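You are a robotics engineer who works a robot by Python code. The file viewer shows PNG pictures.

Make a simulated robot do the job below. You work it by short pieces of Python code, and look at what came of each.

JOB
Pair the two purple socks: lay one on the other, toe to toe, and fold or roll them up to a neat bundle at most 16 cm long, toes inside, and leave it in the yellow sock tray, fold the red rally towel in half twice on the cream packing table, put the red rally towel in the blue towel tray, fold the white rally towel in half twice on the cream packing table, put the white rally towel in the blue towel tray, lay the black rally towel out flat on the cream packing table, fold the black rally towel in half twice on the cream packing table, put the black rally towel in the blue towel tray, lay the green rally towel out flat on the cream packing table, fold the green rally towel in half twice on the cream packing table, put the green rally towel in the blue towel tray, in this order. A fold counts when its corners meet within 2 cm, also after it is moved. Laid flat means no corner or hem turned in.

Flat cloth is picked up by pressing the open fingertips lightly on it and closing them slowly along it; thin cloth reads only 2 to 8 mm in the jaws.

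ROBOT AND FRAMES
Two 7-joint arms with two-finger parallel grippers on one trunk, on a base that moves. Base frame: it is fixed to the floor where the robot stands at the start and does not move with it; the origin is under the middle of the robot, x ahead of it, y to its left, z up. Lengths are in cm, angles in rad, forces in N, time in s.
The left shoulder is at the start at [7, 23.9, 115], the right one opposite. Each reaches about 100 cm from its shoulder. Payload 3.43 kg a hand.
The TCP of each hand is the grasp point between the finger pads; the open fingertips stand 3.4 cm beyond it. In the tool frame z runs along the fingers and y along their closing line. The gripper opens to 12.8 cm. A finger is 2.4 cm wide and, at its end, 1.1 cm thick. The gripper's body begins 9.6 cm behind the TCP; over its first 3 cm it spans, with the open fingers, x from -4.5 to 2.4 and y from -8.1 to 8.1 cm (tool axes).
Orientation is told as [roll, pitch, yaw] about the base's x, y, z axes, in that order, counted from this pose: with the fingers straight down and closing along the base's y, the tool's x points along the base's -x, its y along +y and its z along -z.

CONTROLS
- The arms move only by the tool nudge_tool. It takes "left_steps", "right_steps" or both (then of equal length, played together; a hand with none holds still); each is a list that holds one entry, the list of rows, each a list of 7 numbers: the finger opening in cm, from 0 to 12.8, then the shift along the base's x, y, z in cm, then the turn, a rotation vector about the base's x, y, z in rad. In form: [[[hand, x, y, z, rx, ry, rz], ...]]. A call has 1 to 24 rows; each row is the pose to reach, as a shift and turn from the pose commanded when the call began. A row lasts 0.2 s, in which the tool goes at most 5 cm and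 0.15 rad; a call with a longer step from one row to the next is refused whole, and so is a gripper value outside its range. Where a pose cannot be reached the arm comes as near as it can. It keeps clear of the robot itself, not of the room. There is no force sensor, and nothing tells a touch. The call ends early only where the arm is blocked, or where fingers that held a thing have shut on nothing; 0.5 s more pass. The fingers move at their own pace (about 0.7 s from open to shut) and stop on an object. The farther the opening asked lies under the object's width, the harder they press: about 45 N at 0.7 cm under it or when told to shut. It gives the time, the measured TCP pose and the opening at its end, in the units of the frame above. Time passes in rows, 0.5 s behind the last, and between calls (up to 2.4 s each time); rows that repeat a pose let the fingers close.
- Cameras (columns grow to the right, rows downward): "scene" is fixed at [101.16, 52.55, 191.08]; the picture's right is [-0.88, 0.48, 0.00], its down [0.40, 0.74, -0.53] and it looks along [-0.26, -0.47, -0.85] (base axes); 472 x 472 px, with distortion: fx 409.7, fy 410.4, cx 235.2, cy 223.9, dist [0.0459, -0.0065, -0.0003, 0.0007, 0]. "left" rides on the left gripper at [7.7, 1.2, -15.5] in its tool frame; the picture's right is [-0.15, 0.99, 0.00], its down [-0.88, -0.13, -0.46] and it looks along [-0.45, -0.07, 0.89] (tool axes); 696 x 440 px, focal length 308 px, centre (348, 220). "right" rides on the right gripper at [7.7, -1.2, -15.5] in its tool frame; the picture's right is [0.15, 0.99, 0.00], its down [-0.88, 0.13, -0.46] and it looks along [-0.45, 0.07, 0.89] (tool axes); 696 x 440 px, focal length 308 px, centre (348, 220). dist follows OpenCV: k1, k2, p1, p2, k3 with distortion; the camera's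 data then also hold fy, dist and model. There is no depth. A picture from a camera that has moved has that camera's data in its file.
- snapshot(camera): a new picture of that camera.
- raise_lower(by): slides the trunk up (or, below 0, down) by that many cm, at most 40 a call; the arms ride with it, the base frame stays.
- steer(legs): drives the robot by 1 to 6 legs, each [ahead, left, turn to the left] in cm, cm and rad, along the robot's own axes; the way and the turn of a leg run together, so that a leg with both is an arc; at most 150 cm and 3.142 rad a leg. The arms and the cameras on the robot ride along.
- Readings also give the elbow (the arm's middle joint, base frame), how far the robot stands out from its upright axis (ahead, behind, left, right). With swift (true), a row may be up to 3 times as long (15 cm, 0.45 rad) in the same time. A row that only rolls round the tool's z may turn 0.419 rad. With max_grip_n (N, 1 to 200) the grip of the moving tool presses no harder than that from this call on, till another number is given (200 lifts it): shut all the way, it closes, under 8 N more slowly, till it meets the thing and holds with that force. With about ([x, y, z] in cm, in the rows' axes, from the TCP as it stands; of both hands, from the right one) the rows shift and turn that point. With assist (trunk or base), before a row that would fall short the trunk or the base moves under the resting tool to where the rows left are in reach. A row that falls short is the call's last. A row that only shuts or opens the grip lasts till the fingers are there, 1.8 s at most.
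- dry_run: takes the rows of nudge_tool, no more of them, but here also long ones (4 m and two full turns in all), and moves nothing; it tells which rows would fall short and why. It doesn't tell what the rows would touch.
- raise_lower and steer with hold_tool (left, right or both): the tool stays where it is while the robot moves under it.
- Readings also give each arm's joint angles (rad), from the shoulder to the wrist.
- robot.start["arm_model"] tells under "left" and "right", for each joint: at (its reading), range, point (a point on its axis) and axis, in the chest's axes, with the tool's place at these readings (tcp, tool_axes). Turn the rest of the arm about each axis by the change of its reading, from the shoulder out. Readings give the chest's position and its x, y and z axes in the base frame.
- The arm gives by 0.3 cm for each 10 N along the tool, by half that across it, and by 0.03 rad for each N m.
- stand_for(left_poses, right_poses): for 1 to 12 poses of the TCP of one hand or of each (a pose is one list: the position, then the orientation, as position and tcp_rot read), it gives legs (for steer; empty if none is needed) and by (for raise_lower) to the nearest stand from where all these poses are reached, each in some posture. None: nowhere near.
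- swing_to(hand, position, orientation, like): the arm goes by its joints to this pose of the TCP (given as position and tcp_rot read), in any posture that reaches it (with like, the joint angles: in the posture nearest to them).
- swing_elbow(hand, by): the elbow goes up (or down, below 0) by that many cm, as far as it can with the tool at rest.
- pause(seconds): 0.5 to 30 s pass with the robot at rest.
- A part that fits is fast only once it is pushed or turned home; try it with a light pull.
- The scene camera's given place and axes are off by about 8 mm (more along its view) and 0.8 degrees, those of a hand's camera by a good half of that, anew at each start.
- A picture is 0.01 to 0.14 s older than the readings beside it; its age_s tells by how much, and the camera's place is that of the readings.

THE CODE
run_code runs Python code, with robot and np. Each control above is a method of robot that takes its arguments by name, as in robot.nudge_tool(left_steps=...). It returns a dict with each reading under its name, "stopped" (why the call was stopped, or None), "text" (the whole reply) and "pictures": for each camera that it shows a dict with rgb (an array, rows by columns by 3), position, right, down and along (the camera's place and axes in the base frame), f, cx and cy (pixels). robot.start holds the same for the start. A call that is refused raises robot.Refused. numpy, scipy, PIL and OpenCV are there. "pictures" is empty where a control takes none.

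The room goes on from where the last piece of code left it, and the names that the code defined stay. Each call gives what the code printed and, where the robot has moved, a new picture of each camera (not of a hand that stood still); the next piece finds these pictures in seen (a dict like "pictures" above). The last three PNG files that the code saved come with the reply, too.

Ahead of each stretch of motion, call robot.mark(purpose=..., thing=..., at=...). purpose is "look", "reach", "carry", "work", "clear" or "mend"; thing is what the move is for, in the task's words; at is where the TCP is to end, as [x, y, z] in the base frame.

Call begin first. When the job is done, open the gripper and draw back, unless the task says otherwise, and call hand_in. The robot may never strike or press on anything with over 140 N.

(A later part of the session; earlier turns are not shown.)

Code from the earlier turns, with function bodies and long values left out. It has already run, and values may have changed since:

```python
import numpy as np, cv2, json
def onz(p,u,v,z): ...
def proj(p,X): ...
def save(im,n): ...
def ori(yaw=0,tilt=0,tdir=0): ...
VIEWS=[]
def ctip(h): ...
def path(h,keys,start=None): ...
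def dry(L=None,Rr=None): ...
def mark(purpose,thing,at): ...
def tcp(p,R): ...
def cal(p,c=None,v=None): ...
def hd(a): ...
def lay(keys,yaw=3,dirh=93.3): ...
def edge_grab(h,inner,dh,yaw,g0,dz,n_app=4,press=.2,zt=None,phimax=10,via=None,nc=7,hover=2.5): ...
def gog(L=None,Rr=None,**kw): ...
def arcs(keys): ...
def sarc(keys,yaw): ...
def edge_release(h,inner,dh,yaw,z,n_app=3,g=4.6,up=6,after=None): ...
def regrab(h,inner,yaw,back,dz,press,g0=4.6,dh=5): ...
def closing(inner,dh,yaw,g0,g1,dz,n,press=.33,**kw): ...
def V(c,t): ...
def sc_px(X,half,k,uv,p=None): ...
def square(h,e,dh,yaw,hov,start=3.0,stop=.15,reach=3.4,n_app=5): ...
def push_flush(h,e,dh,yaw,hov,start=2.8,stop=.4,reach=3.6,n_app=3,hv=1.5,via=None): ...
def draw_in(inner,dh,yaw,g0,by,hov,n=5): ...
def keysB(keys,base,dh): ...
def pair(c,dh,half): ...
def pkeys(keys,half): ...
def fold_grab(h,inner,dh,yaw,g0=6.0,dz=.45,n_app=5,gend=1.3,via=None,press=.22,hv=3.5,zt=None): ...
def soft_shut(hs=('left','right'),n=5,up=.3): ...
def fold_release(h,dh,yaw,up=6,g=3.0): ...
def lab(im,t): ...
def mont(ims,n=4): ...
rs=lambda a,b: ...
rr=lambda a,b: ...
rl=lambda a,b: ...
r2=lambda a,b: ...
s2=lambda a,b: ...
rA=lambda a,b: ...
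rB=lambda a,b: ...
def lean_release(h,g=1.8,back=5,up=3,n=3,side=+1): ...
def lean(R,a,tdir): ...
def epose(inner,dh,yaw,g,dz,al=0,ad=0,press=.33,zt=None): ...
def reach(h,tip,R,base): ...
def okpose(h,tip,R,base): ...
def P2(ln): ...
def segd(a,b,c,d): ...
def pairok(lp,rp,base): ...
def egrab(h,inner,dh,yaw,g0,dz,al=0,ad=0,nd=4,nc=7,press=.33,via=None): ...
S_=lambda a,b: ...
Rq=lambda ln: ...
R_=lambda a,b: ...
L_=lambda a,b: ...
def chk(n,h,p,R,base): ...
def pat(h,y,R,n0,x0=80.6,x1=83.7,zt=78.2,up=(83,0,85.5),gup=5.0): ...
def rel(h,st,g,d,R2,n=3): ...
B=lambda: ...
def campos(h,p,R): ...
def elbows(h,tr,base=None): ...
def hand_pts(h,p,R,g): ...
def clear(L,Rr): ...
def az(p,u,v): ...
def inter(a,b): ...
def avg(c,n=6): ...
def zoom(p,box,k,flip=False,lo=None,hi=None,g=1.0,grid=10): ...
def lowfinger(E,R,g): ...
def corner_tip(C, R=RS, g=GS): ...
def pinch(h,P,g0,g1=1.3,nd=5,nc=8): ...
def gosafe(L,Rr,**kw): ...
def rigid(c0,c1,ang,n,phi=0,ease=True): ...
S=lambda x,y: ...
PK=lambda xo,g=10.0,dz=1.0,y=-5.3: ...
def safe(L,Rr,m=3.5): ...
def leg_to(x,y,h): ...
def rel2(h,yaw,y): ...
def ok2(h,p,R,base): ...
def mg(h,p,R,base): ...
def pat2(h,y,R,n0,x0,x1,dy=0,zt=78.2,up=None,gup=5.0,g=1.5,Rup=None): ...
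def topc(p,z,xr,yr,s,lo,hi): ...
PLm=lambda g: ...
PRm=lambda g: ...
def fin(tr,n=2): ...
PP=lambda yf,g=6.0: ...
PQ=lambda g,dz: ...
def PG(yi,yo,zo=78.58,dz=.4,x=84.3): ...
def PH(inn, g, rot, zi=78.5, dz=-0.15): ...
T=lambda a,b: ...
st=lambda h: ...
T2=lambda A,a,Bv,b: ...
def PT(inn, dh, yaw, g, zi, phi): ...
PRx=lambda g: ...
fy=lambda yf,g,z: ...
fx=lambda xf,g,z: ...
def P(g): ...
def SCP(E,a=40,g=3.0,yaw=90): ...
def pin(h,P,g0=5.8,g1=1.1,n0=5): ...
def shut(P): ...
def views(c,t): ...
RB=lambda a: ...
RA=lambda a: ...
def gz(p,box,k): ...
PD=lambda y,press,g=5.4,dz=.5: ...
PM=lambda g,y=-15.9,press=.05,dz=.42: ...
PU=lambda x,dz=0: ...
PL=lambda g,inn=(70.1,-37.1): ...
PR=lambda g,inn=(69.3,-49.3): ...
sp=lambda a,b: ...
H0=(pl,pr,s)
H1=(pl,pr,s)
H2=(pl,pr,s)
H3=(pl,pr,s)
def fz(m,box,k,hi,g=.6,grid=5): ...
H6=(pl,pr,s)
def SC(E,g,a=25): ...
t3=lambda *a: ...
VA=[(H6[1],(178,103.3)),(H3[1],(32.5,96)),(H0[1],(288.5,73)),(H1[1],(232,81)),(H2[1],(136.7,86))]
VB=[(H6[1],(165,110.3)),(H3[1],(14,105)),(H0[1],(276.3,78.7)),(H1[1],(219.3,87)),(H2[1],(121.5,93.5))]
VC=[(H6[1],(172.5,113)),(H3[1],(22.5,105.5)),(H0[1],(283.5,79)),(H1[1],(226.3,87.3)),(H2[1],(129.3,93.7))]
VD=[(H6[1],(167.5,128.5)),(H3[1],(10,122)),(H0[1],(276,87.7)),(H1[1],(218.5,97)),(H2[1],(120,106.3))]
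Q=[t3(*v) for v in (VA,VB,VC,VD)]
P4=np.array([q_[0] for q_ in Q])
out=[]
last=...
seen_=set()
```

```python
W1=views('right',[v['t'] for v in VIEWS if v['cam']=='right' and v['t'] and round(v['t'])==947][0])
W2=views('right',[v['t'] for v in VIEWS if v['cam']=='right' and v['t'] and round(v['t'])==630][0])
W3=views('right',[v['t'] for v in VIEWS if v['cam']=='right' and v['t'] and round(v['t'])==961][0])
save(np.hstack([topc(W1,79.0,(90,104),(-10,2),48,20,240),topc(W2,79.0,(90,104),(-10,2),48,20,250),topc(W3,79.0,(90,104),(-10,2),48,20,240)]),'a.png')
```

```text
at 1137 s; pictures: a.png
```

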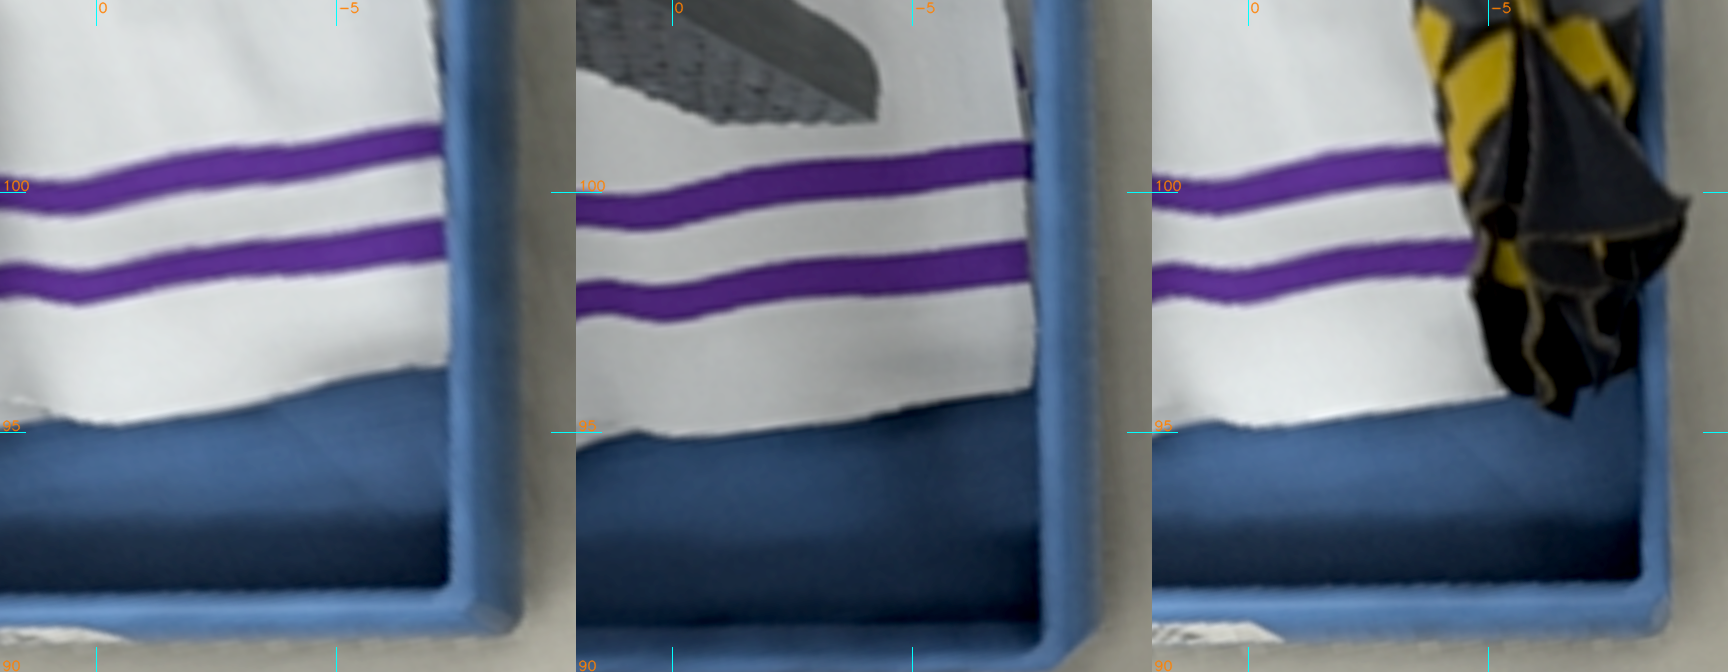

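```python
def SP(E,g,a=15,yaw=95):
    R=ori(yaw,a,yaw-90);yu=R[:,1]*(1 if R[2,1]>0 else -1)
    return np.array(E,float)+yu*g/2,R,g
a=SP((94.3,-6.6,85.0),10.5);b=SP((94.5,-6.6,78.85),10.5);c=SP((96.25,-6.45,78.85),10.5)
Rr=path('right',[(4,(95,1.5,87),None,5.0),(5,*a),(5,*b),(5,*c)])
L=path('left',[(9,(100,24,99),None,8.0),(10,None,None,None)])
mark('mend','black rally towel',tcp(*c[:2]))
r=dry(L,Rr)
if 'every row' in r['text']:
    safe(L,Rr,2.5);print(gosafe(L,Rr,max_grip_n=20))
    PRE=cal(avg('right',6))
    mark('clear','black rally towel',(95,-0.3,90.5))
    Rr=path('right',[(2,*SP((95.3,-6.55,79.2),10.5)),(4,*SP((94.6,-6.0,85.0),10.0)),(5,(95.5,-0.6,87.5),ori(92,22,0),8.0)])
    print(gosafe(None,Rr))
    pr=cal(avg('right',12));K1=pr
    u,v=proj(pr,(96,-7.5,79.8)).astype(int);print(u,v,pr['position'].round(1));save(fz(pr['rgb'].astype(float),(u-45,max(v-30,0),u+45,v+50),12,140,.7,10),'a.png')
    u,v=proj(PRE,(96,-7,79.8)).astype(int);save(fz(PRE['rgb'].astype(float),(u-55,v-40,u+45,v+50),10,140,.7,10),'b.png')
```

```text
dry 19 {'left': (np.float64(3.42), 0), 'right': (np.float64(2.37), 0.039)} every row is in reach
clear 5.5 [(np.float64(3.42), 0), (np.float64(2.37), 0.039)]
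t 1141.1 stopped None base [34.02, 0.58, -0.002] chest z 114.74
  left tip [100.02  24.16  98.93] err [ 0.03  0.17 -0.07] [-0.002  0.003 -0.001] grip 7.95 q [ 1.77  0.58 -1.61  1.34  1.84 -1.8  -2.35] elb [78.0, 45.2, 122.0]
  right tip [101.23  -5.87  80.18] err [-0.08  0.14 -0.03] [-0.003 -0.002  0.002] grip 10.47 q [ 1.82  0.3  -2.17  1.69  1.47 -0.95 -0.23] elb [81.7, -33.3, 123.2]
None
t 1143.9 stopped None base [34.02, 0.58, -0.002] chest z 114.76
  left tip [100.    24.19  98.94] err [ 0.01  0.2  -0.06] [-0.002  0.003 -0.001] grip 7.95 q [ 1.76  0.57 -1.61  1.34  1.84 -1.8  -2.35] elb [78.0, 45.2, 122.0]
  right tip [95.48 -0.47 87.49] err [-0.01  0.14 -0.  ] [-0.003  0.004 -0.001] grip 7.98 q [ 1.97  0.21 -2.13  1.92  1.38 -1.05  0.16] elb [80.6, -29.4, 129.9]
None
397 78 [ 90.   -7.9 105.6]
at 1144 s; pictures: scene, right, left, a.png, b.png
```

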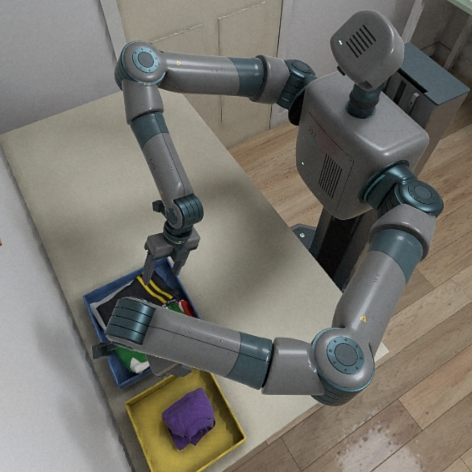

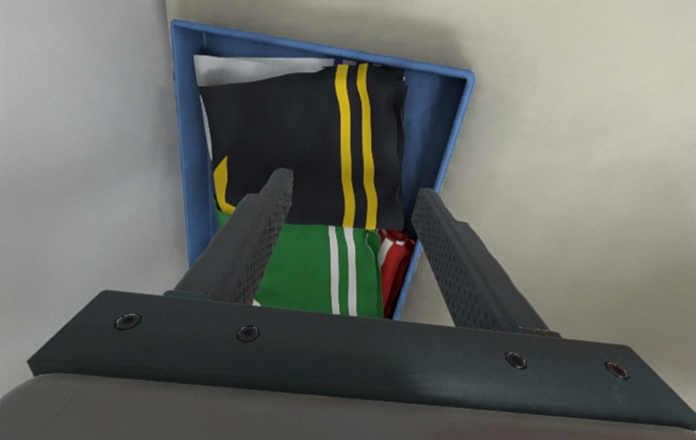

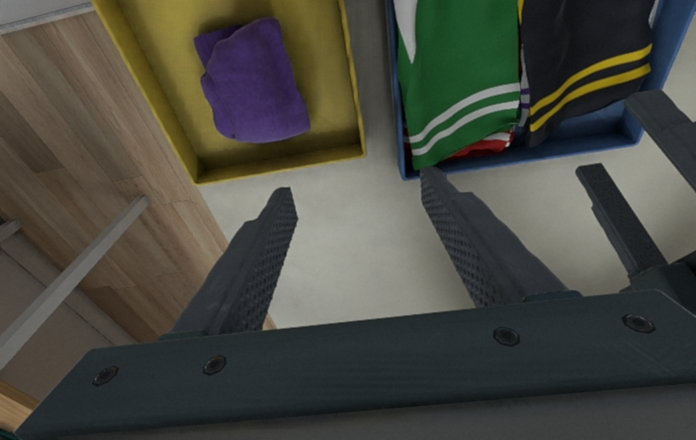

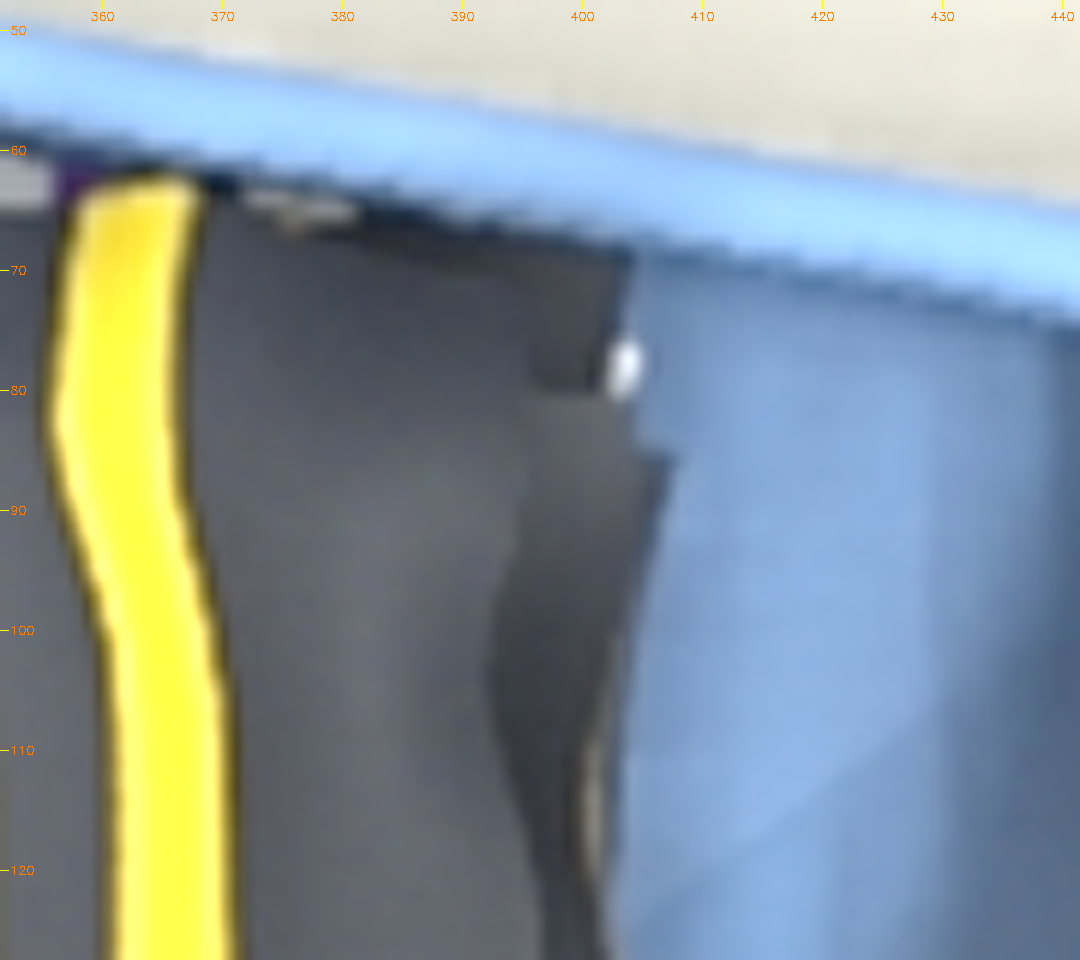

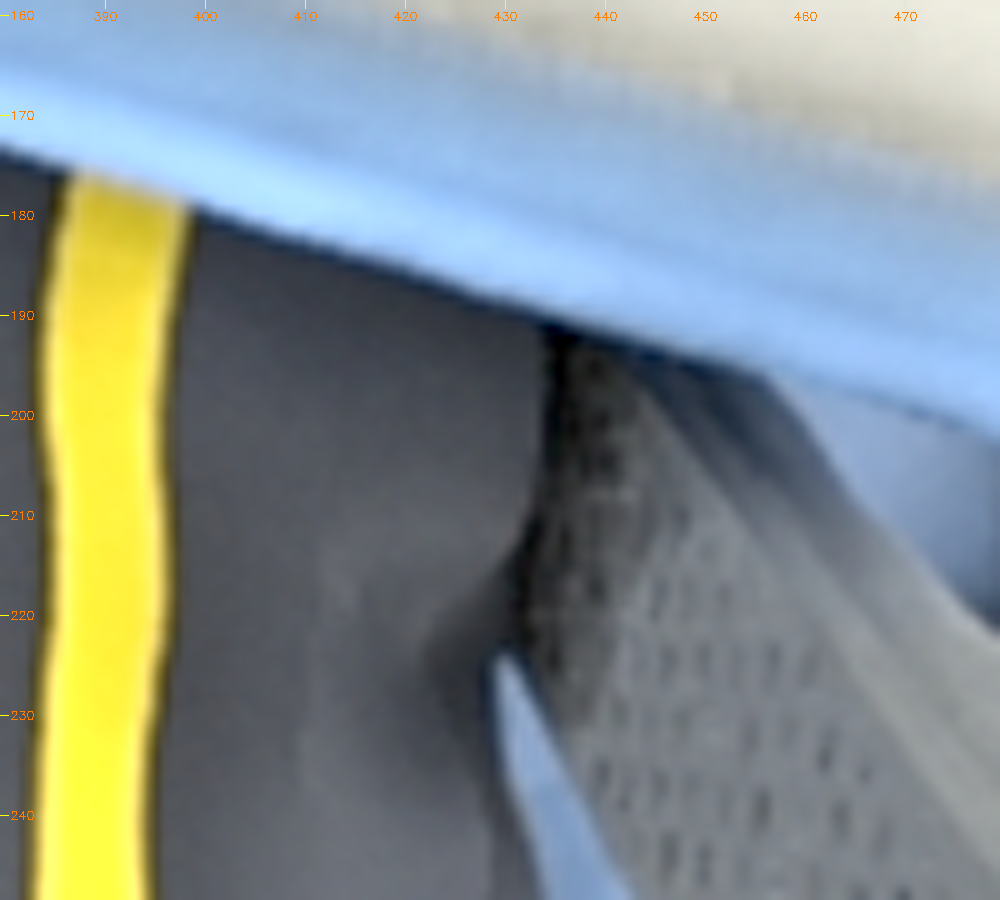

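```python
for nm,px,z in (('A',(408,85.5),79.2),('B',(404.3,68),79.55),('C',(403,80.3),79.8),('D',(394.3,70.5),80.7),('W',(405,77),78.9)):
    print(nm,onz(pr,*px,z).round(2),'old',[proj(pr,p).round(1) for p,n in zip(P4,'ABCD') if n==nm])
print('stripe ref',onz(pr,368,63,80.3).round(2),onz(H0[1],276,109,80.3).round(2))
m=np.mean([robot.snapshot(camera='right')['pictures']['right']['rgb'].astype(float) for i in range(24)],0)
save(fz(m,(372,58,418,100),22,80,1.0,5),'a.png')
```

```text
A [95.2  -7.14 79.2 ] old [array([408.8,  85.2])]
B [95.74 -8.29 79.55] old [array([403.4,  67.7])]
C [95.56 -7.44 79.8 ] old [array([402.5,  78.8])]
D [96.18 -7.98 80.7 ] old [array([391.7,  70.2])]
W [95.66 -7.69 78.9 ] old []
stripe ref [98.45 -8.13 80.3 ] [98.63 -8.04 80.3 ]
at 1144 s; pictures: a.png
```

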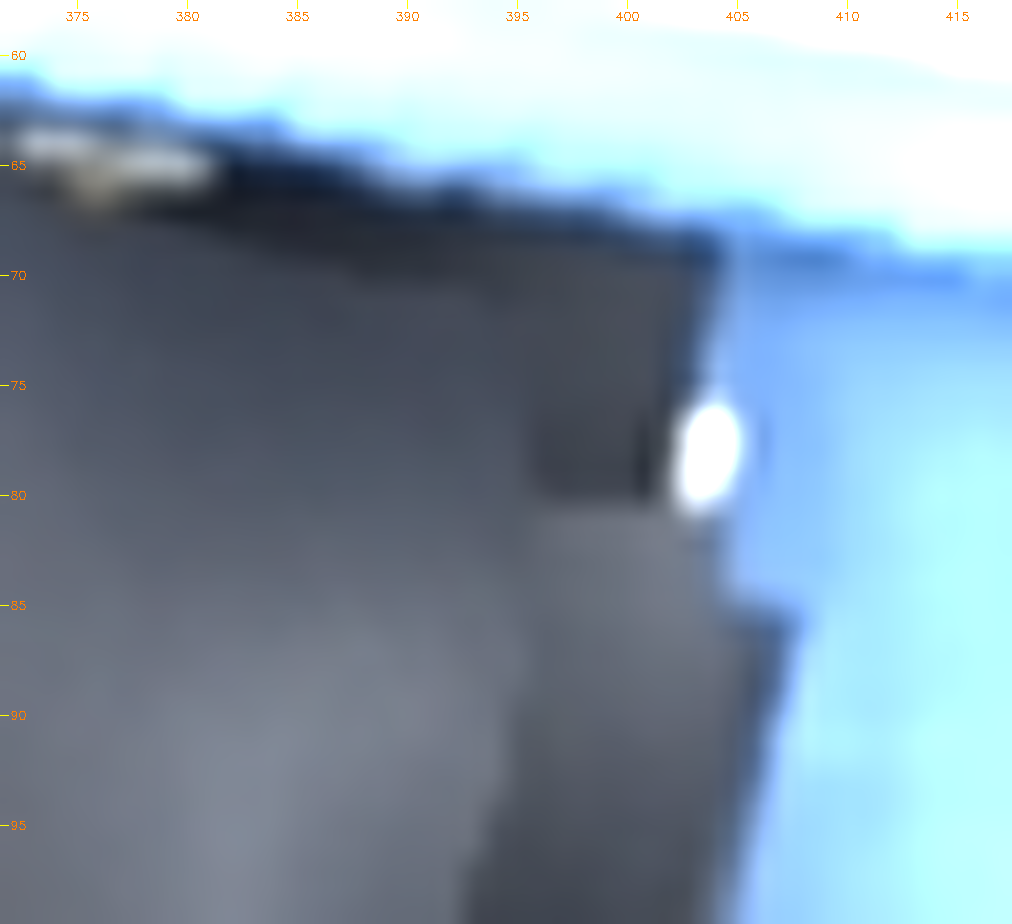

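```python
print('rim y-7',T2(H6[1],(181,130),H3[1],(30,122)),T2(H6[1],(190,128),H3[1],(45,121)),T2(H6[1],(197,125.5),H3[1],(55,119.5)))
print('stripe outer',T2(H6[1],(195,145),H3[1],(45,153)),T2(H6[1],(210,139),H3[1],(62,147)))
print('rim3',T2(H6[1],(186,113),H3[1],(38,104.5)),T2(H6[1],(203,117),H3[1],(57,107.5)))
for px in ((395,80),(394,95),(392.5,104)): print([onz(pr,*px,z).round(2) for z in (80.3,80.7)])
```

```text
rim y-7 (array([96.32, -6.85, 80.67]), 0.1) (array([96.24, -6.16, 80.38]), 0.14) (array([96.12, -5.65, 80.14]), 0.11)
stripe outer (array([98.41, -6.56, 80.7 ]), 0.07) (array([97.75, -5.26, 80.44]), 0.21)
rim3 (array([95.36, -6.47, 79.8 ]), 0.04) (array([95.16, -5.  , 80.11]), 0.05)
[array([96.06, -7.36, 80.3 ]), array([95.97, -7.37, 80.7 ])]
[array([95.88, -6.32, 80.3 ]), array([95.78, -6.34, 80.7 ])]
[array([95.83, -5.66, 80.3 ]), array([95.74, -5.69, 80.7 ])]
at 1144 s; pictures: none, as the robot has not moved
```

```python
Y=-6.85
mark('mend','black rally towel',tcp(*SC((97.1,Y,80.15),.2)[:2]))
Rr=path('right',[(5,*SC((95.3,Y+.3,83.6),2.6)),(3,*SC((95.7,Y,81.2),2.4)),(2,*SC((95.8,Y,80.15),2.4)),(5,*SC((97.1,Y,80.15),2.2))])+[SC((97.1,Y,80.15),g) for g in (1.7,1.2,.8)]
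p,R,_=SC((97.1,Y,80.15),.3);Rr+=[(p,R,0.4),(p,R,0.0),(p,R,0.0)]
safe(None,Rr,2.5);print(gosafe(None,Rr,max_grip_n=15))
pr=cal(avg('right',10));pl=cal(avg('left',8))
u,v=proj(pr,(97,-7,80.3)).astype(int);save(fz(pr['rgb'].astype(float),(u-55,v-35,u+45,v+50),11,140,.7,10),'a.png')
u,v=proj(pl,(97,-7,80.3)).astype(int);print(u,v);save(fz(pl['rgb'].astype(float),(u-50,max(0,v-40),min(696,u+35),v+40),11,120,.7,10),'b.png')
```

```text
clear 15.7 [(np.float64(1.9), 0.013)]
t 1149.7 stopped None base [34.02, 0.58, -0.002] chest z 114.78
  left tip [100.    24.15  98.95] err [ 0.01  0.16 -0.05] [-0.002  0.003 -0.001] grip 7.95 q [ 1.76  0.58 -1.61  1.34  1.84 -1.8  -2.35] elb [78.0, 45.2, 122.0]
  right tip [97.18 -6.76 80.23] err [-0.05  0.09  0.03] [-0.002  0.003  0.002] grip 0.3 q [ 1.82  0.34 -2.18  1.96  1.09 -1.05  0.24] elb [81.3, -35.1, 123.1]
None
625 89
at 1150 s; pictures: scene, right, a.png, b.png
```

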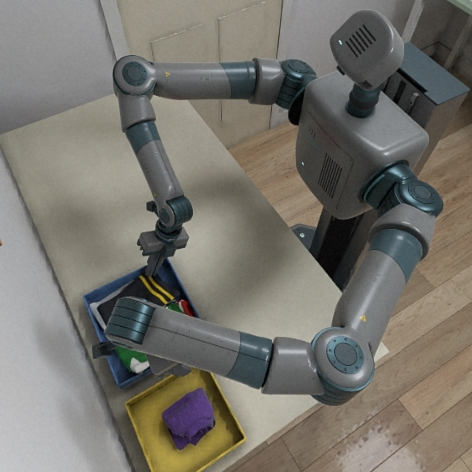

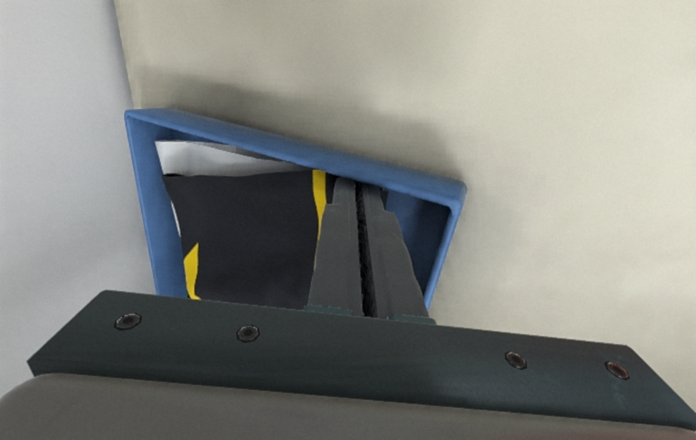

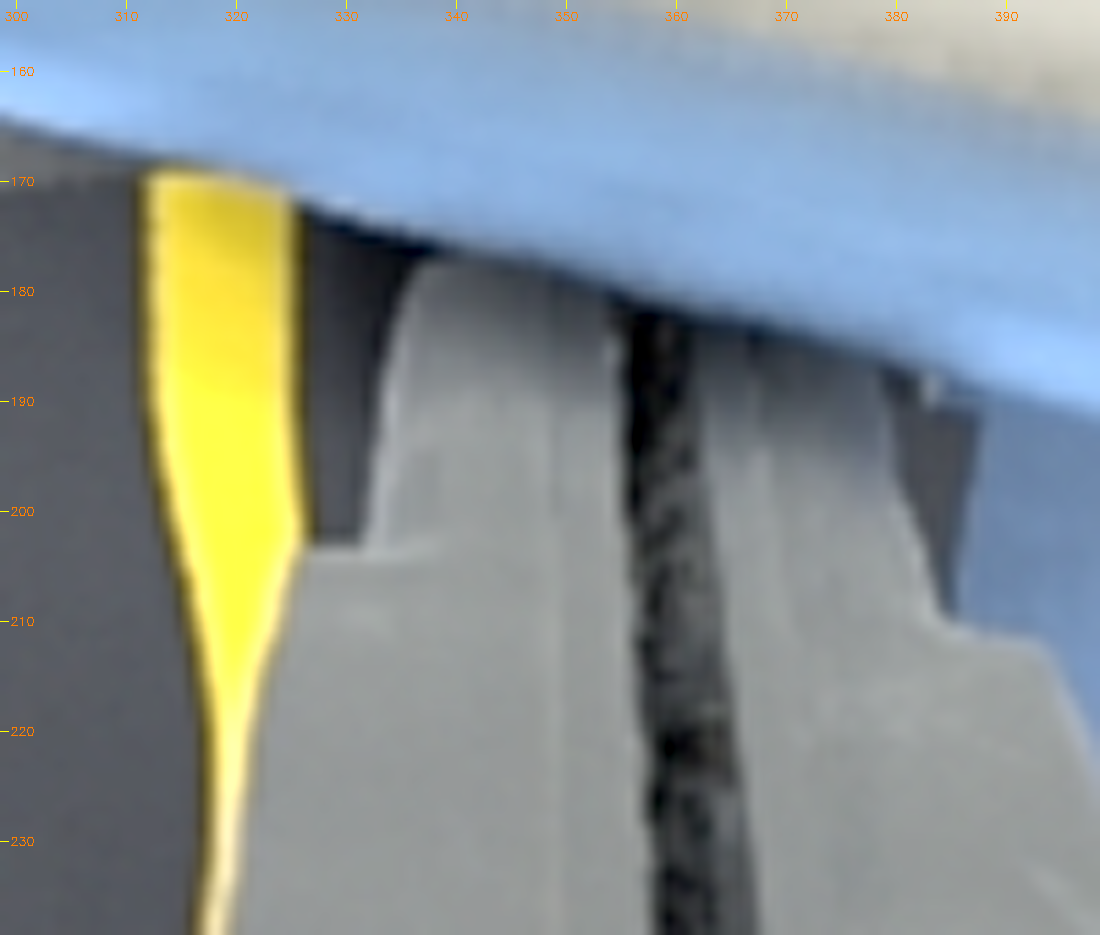

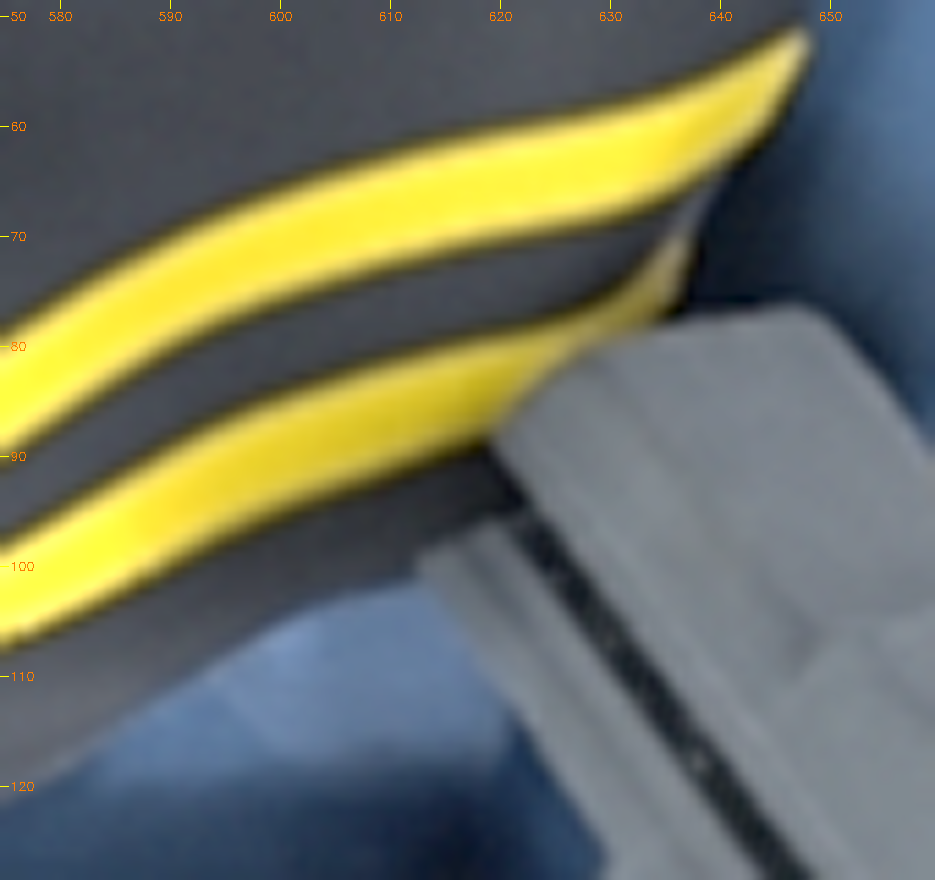

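```python
xs=onz(pr,325.5,185,80.7);print(xs.round(2),onz(K1,364.5,80,80.7).round(2))
d=float(np.clip(xs[0]-onz(K1,364.5,80,80.7)[0],0,.7))+1.1;print(d)
E1=np.array((97.1-d,Y+.45,80.45))
mark('mend','black rally towel',tcp(*SC(E1,.2)[:2]))
p,R,_=SC(E1,.3);p0=ctip('right')
Rr=path('right',[(2,p0+[-.2,.1,.35],None,0.0),(5,p,None,0.0)])
print(gosafe(None,Rr,max_grip_n=15,quiet=True))
PRE=(cal(avg('left',4)),cal(avg('right',4)))
mark('clear','black rally towel',(94.2,-0.6,90.7))
Rr=path('right',[(3,*SC(E1,2.0)),(3,*SC(E1+[-.7,.1,1.0],2.4)),(3,*SC(E1+[-1.0,1.0,4.0],3.5)),(4,(95.5,-0.6,87.5),ori(92,22,0),8.0)])
safe(None,Rr,2.5);print(gosafe(None,Rr,max_grip_n=15))
pr=cal(avg('right',12));pl=cal(avg('left',10));K2=pr
m=np.mean([robot.snapshot(camera='right')['pictures']['right']['rgb'].astype(float) for i in range(20)],0)
save(fz(m,(352,52,425,115),16,100,.9,5),'a.png')
save(fz(pl['rgb'].astype(float),(575,40,660,125),11,100,.7,10),'b.png')
```

```text
[98.94 -6.88 80.7 ] [98.34 -6.93 80.7 ]
1.6950244722843935
None
clear 13.8 [(np.float64(1.68), 0.016)]
t 1154.6 stopped None base [34.02, 0.58, -0.002] chest z 114.81
  left tip [100.01  24.16  98.94] err [ 0.02  0.17 -0.06] [-0.002  0.003 -0.001] grip 7.95 q [ 1.76  0.58 -1.61  1.34  1.84 -1.8  -2.35] elb [78.0, 45.2, 122.0]
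  right tip [95.49 -0.47 87.54] err [-0.02  0.14  0.04] [-0.003 -0.002 -0.002] grip 7.98 q [ 1.92  0.23 -2.07  1.93  1.34 -1.12  0.15] elb [81.0, -30.4, 128.1]
None
at 1155 s; pictures: scene, right, a.png, b.png
```

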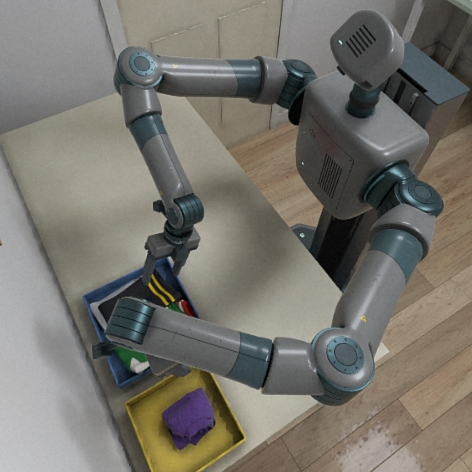

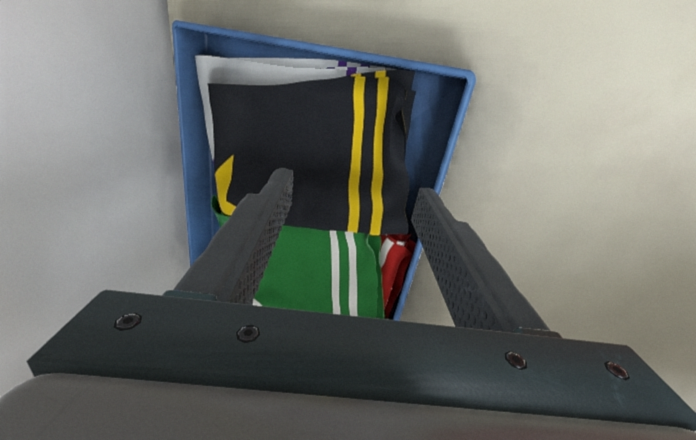

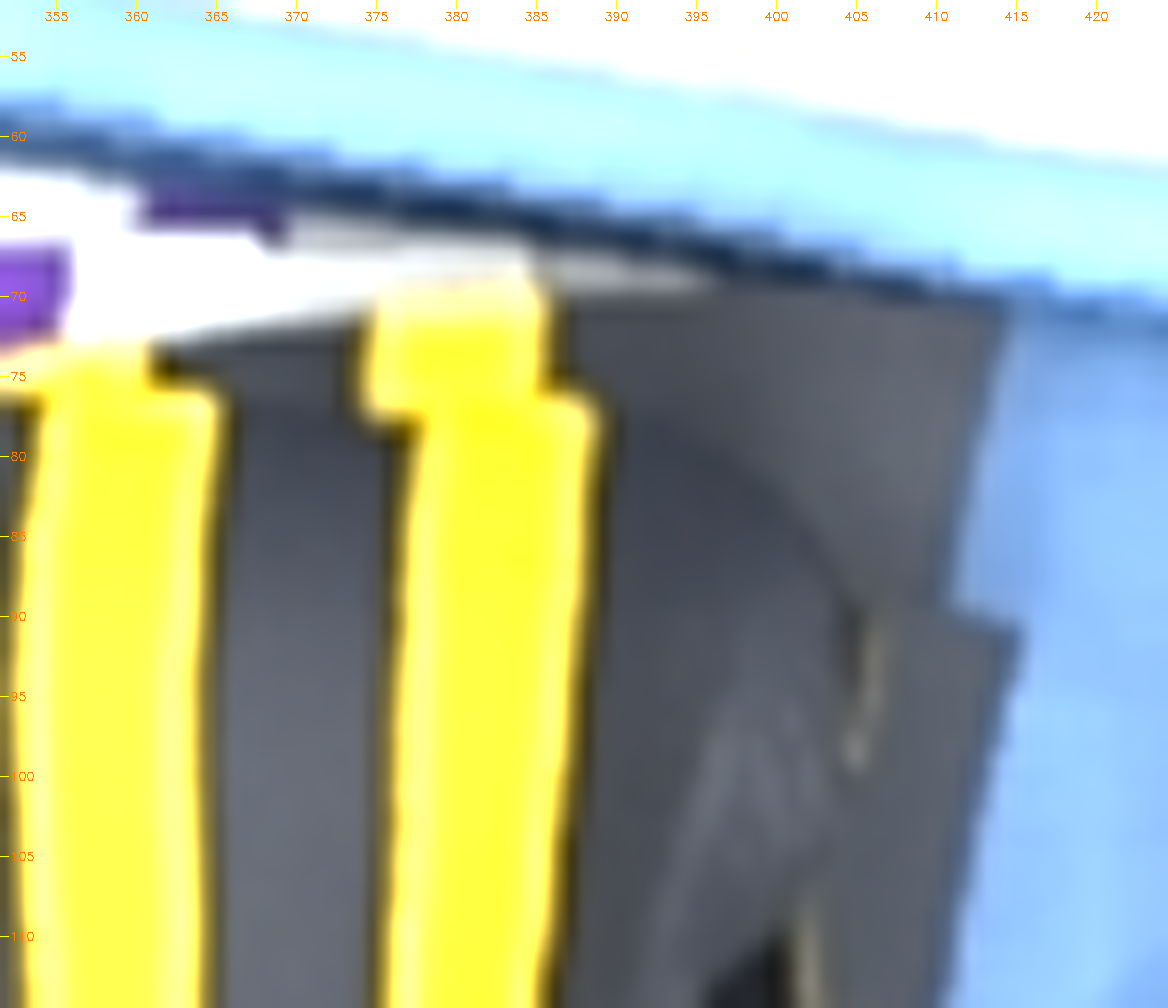

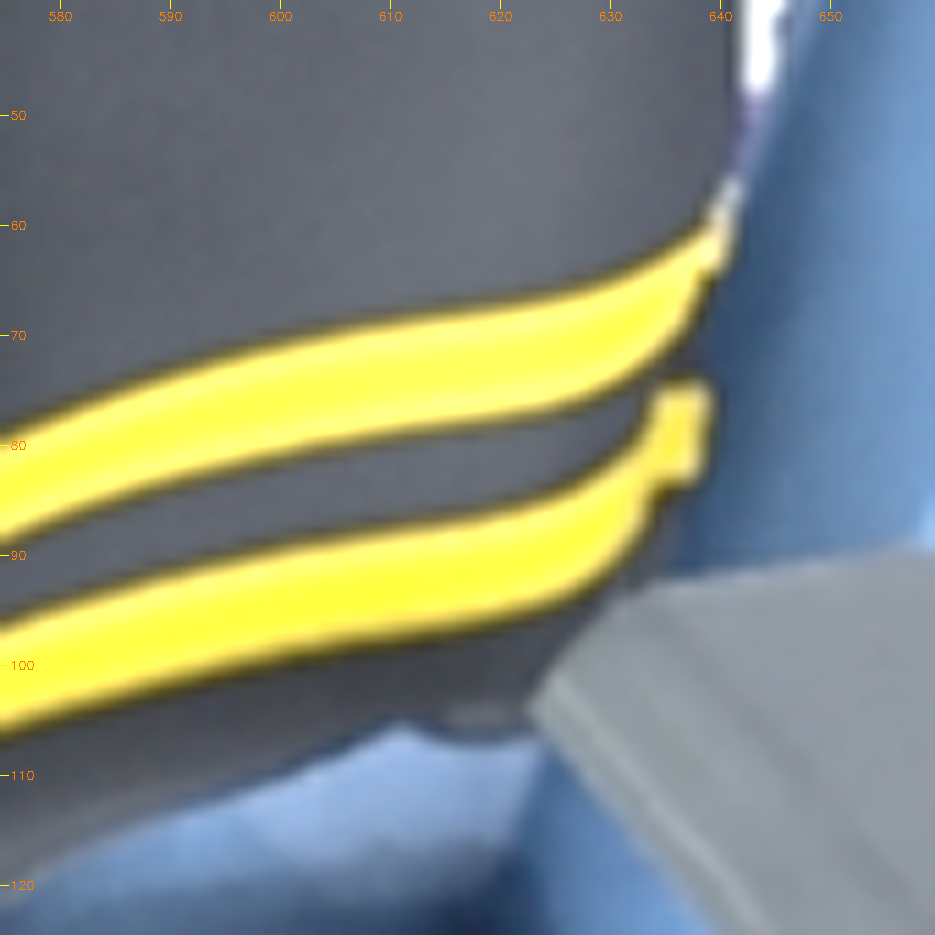

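```python
for nm,px,z in (('A',(415.5,91),79.2),('B',(414.5,71),79.55),('C',(407,89),80.1),('D',(403,87),80.7)):
    print(nm,onz(pr,*px,z).round(2))
mark('look','black rally towel',(90.3,-1,89.4))
Rr=path('right',[(12,(92.5,-1.0,86.8),lean(ori(0),36,0),9.0)])
r=dry(None,Rr)
if 'every row' in r['text']:
    safe(None,Rr,2.5);print(gosafe(None,Rr))
    pr=cal(avg('right',12));pl=cal(avg('left',10));K3=pr
    m3=np.mean([robot.snapshot(camera='right')['pictures']['right']['rgb'].astype(float) for i in range(20)],0)
    u,v=proj(pr,(95.5,-7,79.8)).astype(int);print(u,v,pr['position'].round(1));save(fz(m3,(u-30,v-25,u+45,v+35),18,110,.9,5),'a.png')
    u,v=proj(pr,(95.5,5.5,80.5)).astype(int);save(fz(m3,(u-35,v-25,u+35,v+35),18,130,.8,5),'b.png')
    u,v=proj(pl,(95.5,5.5,80.5)).astype(int);save(fz(pl['rgb'].astype(float),(u-40,v-35,u+30,v+30),16,130,.8,5),'c.png')
```

```text
A [94.55 -6.88 79.2 ]
B [94.95 -8.24 79.55]
C [95.07 -6.93 80.1 ]
D [95.28 -7.03 80.7 ]
dry 12 {'right': (np.float64(0.33), 0.135)} every row is in reach
clear 14.9 [(np.float64(0.33), 0.135)]
t 1157.5 stopped None base [34.02, 0.58, -0.002] chest z 114.77
  left tip [99.99 24.19 98.95] err [-0.    0.2  -0.05] [-0.002  0.003 -0.001] grip 7.95 q [ 1.76  0.58 -1.61  1.34  1.84 -1.8  -2.35] elb [78.0, 45.2, 122.0]
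  right tip [92.46 -0.9  86.78] err [-0.03  0.12 -0.01] [-0.003  0.003 -0.004] grip 8.88 q [ 1.69  0.29 -1.88  2.17  0.91 -1.51  1.98] elb [82.6, -32.6, 118.6]
None
281 130 [75.4 -2.1 97.7]
at 1158 s; pictures: scene, right, a.png, b.png, c.png
```

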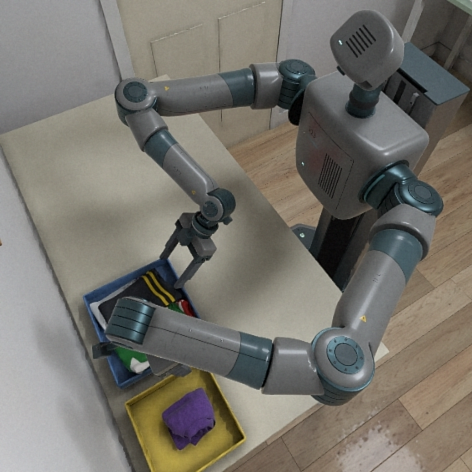

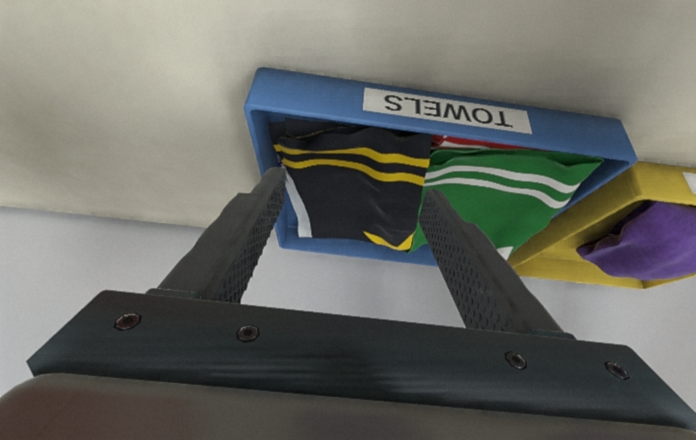

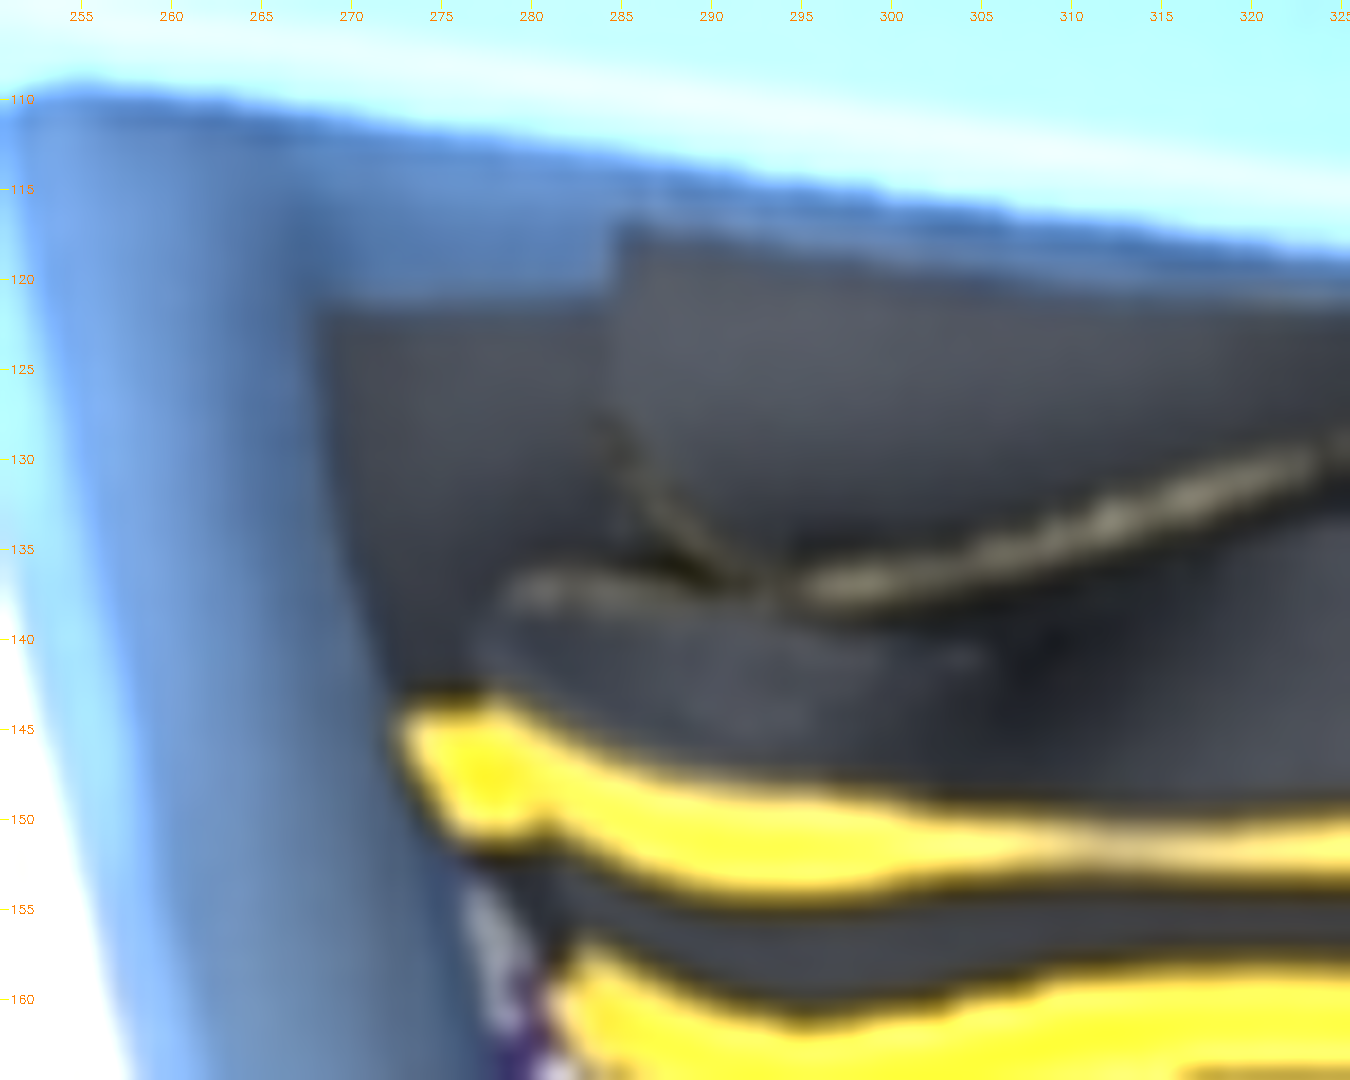

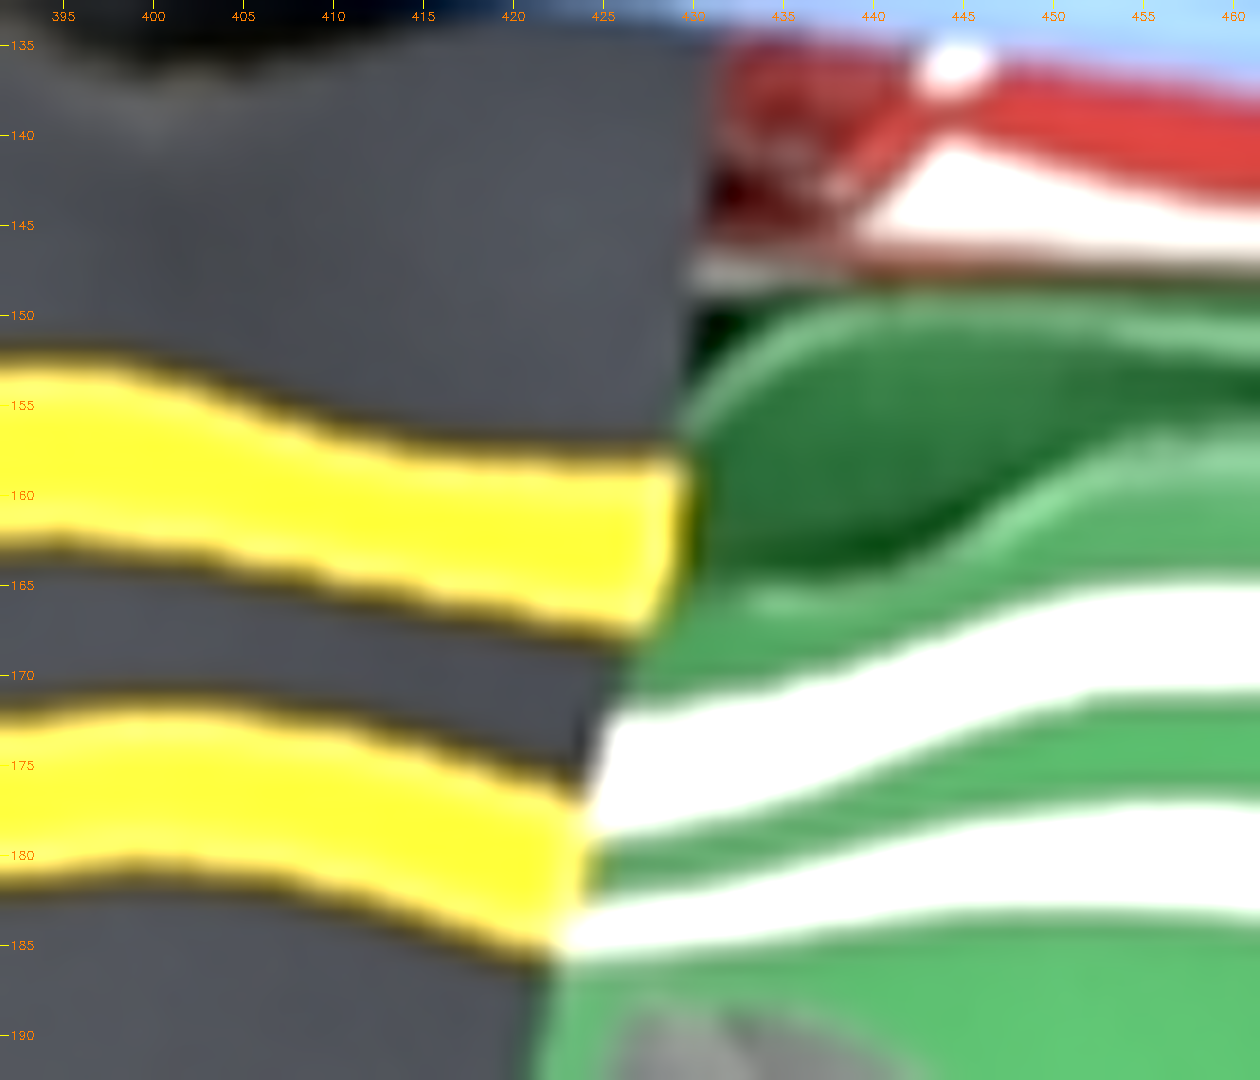

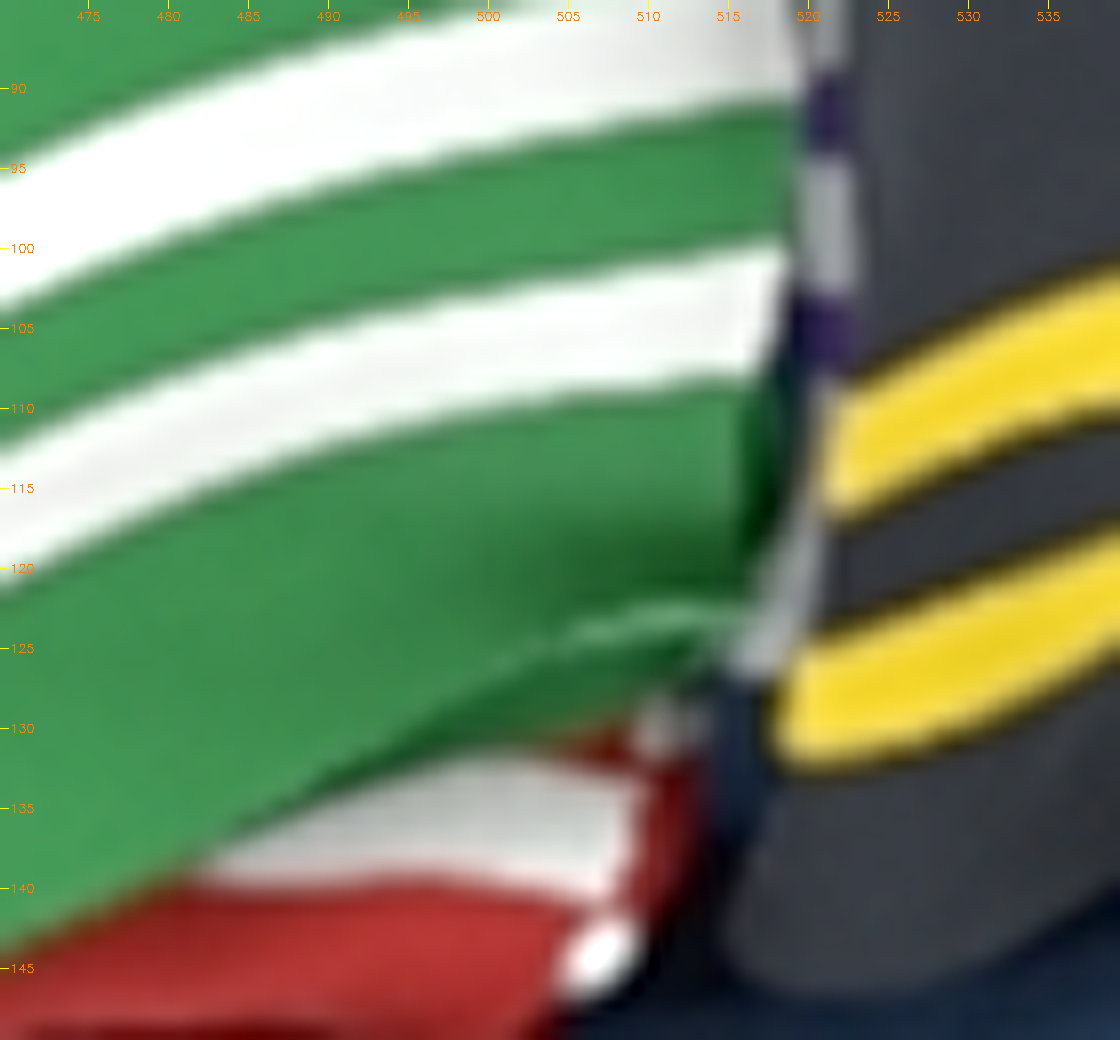

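```python
Q=[T2(K2,(415.7,90.7),K3,(284.5,116.5)),T2(K2,(414.7,71),K3,(268,121.5)),T2(K2,(407,89),K3,(283.5,128)),T2(K2,(403.5,87),K3,(279,137))]
for q_ in Q: print(q_)
print('alt D',T2(K2,(401,83),K3,(278.5,137.5)),T2(K2,(404.5,89),K3,(279,137)))
P5=np.array([q_[0] for q_ in Q]);print(np.linalg.norm(P5[:,None]-P5[None],axis=2).round(2))
print('stripe4',T2(K2,(389,77),K3,(278,143)))
print('green c4',T((515.5,123),(432,166)))
im=fz(m,(380,66,422,112),24,60,1.3,5)
for z in np.arange(79.5,82,.25):
    u,v=proj(K2,onz(K3,279,137,z));cv2.circle(im,(int((u-380+.5)*24),int((v-66+.5)*24)),3,(255,0,0),-1)
save(im,'a.png')
```

```text
(array([94.58, -6.85, 79.09]), 0.06)
(array([94.97, -8.17, 79.52]), 0.08)
(array([95.15, -6.85, 79.8 ]), 0.07)
(array([95.24, -7.01, 80.75]), 0.02)
alt D (array([95.57, -7.18, 80.51]), 0.08) (array([95.09, -6.94, 80.9 ]), 0.01)
[[0.   1.44 0.91 1.79]
 [1.44 0.   1.36 1.71]
 [0.91 1.36 0.   0.97]
 [1.79 1.71 0.97 0.  ]]
stripe4 (array([96.68, -7.4 , 80.17]), 0.1)
green c4 (array([95.42,  5.61, 81.48]), 0.25)
at 1158 s; pictures: a.png
```

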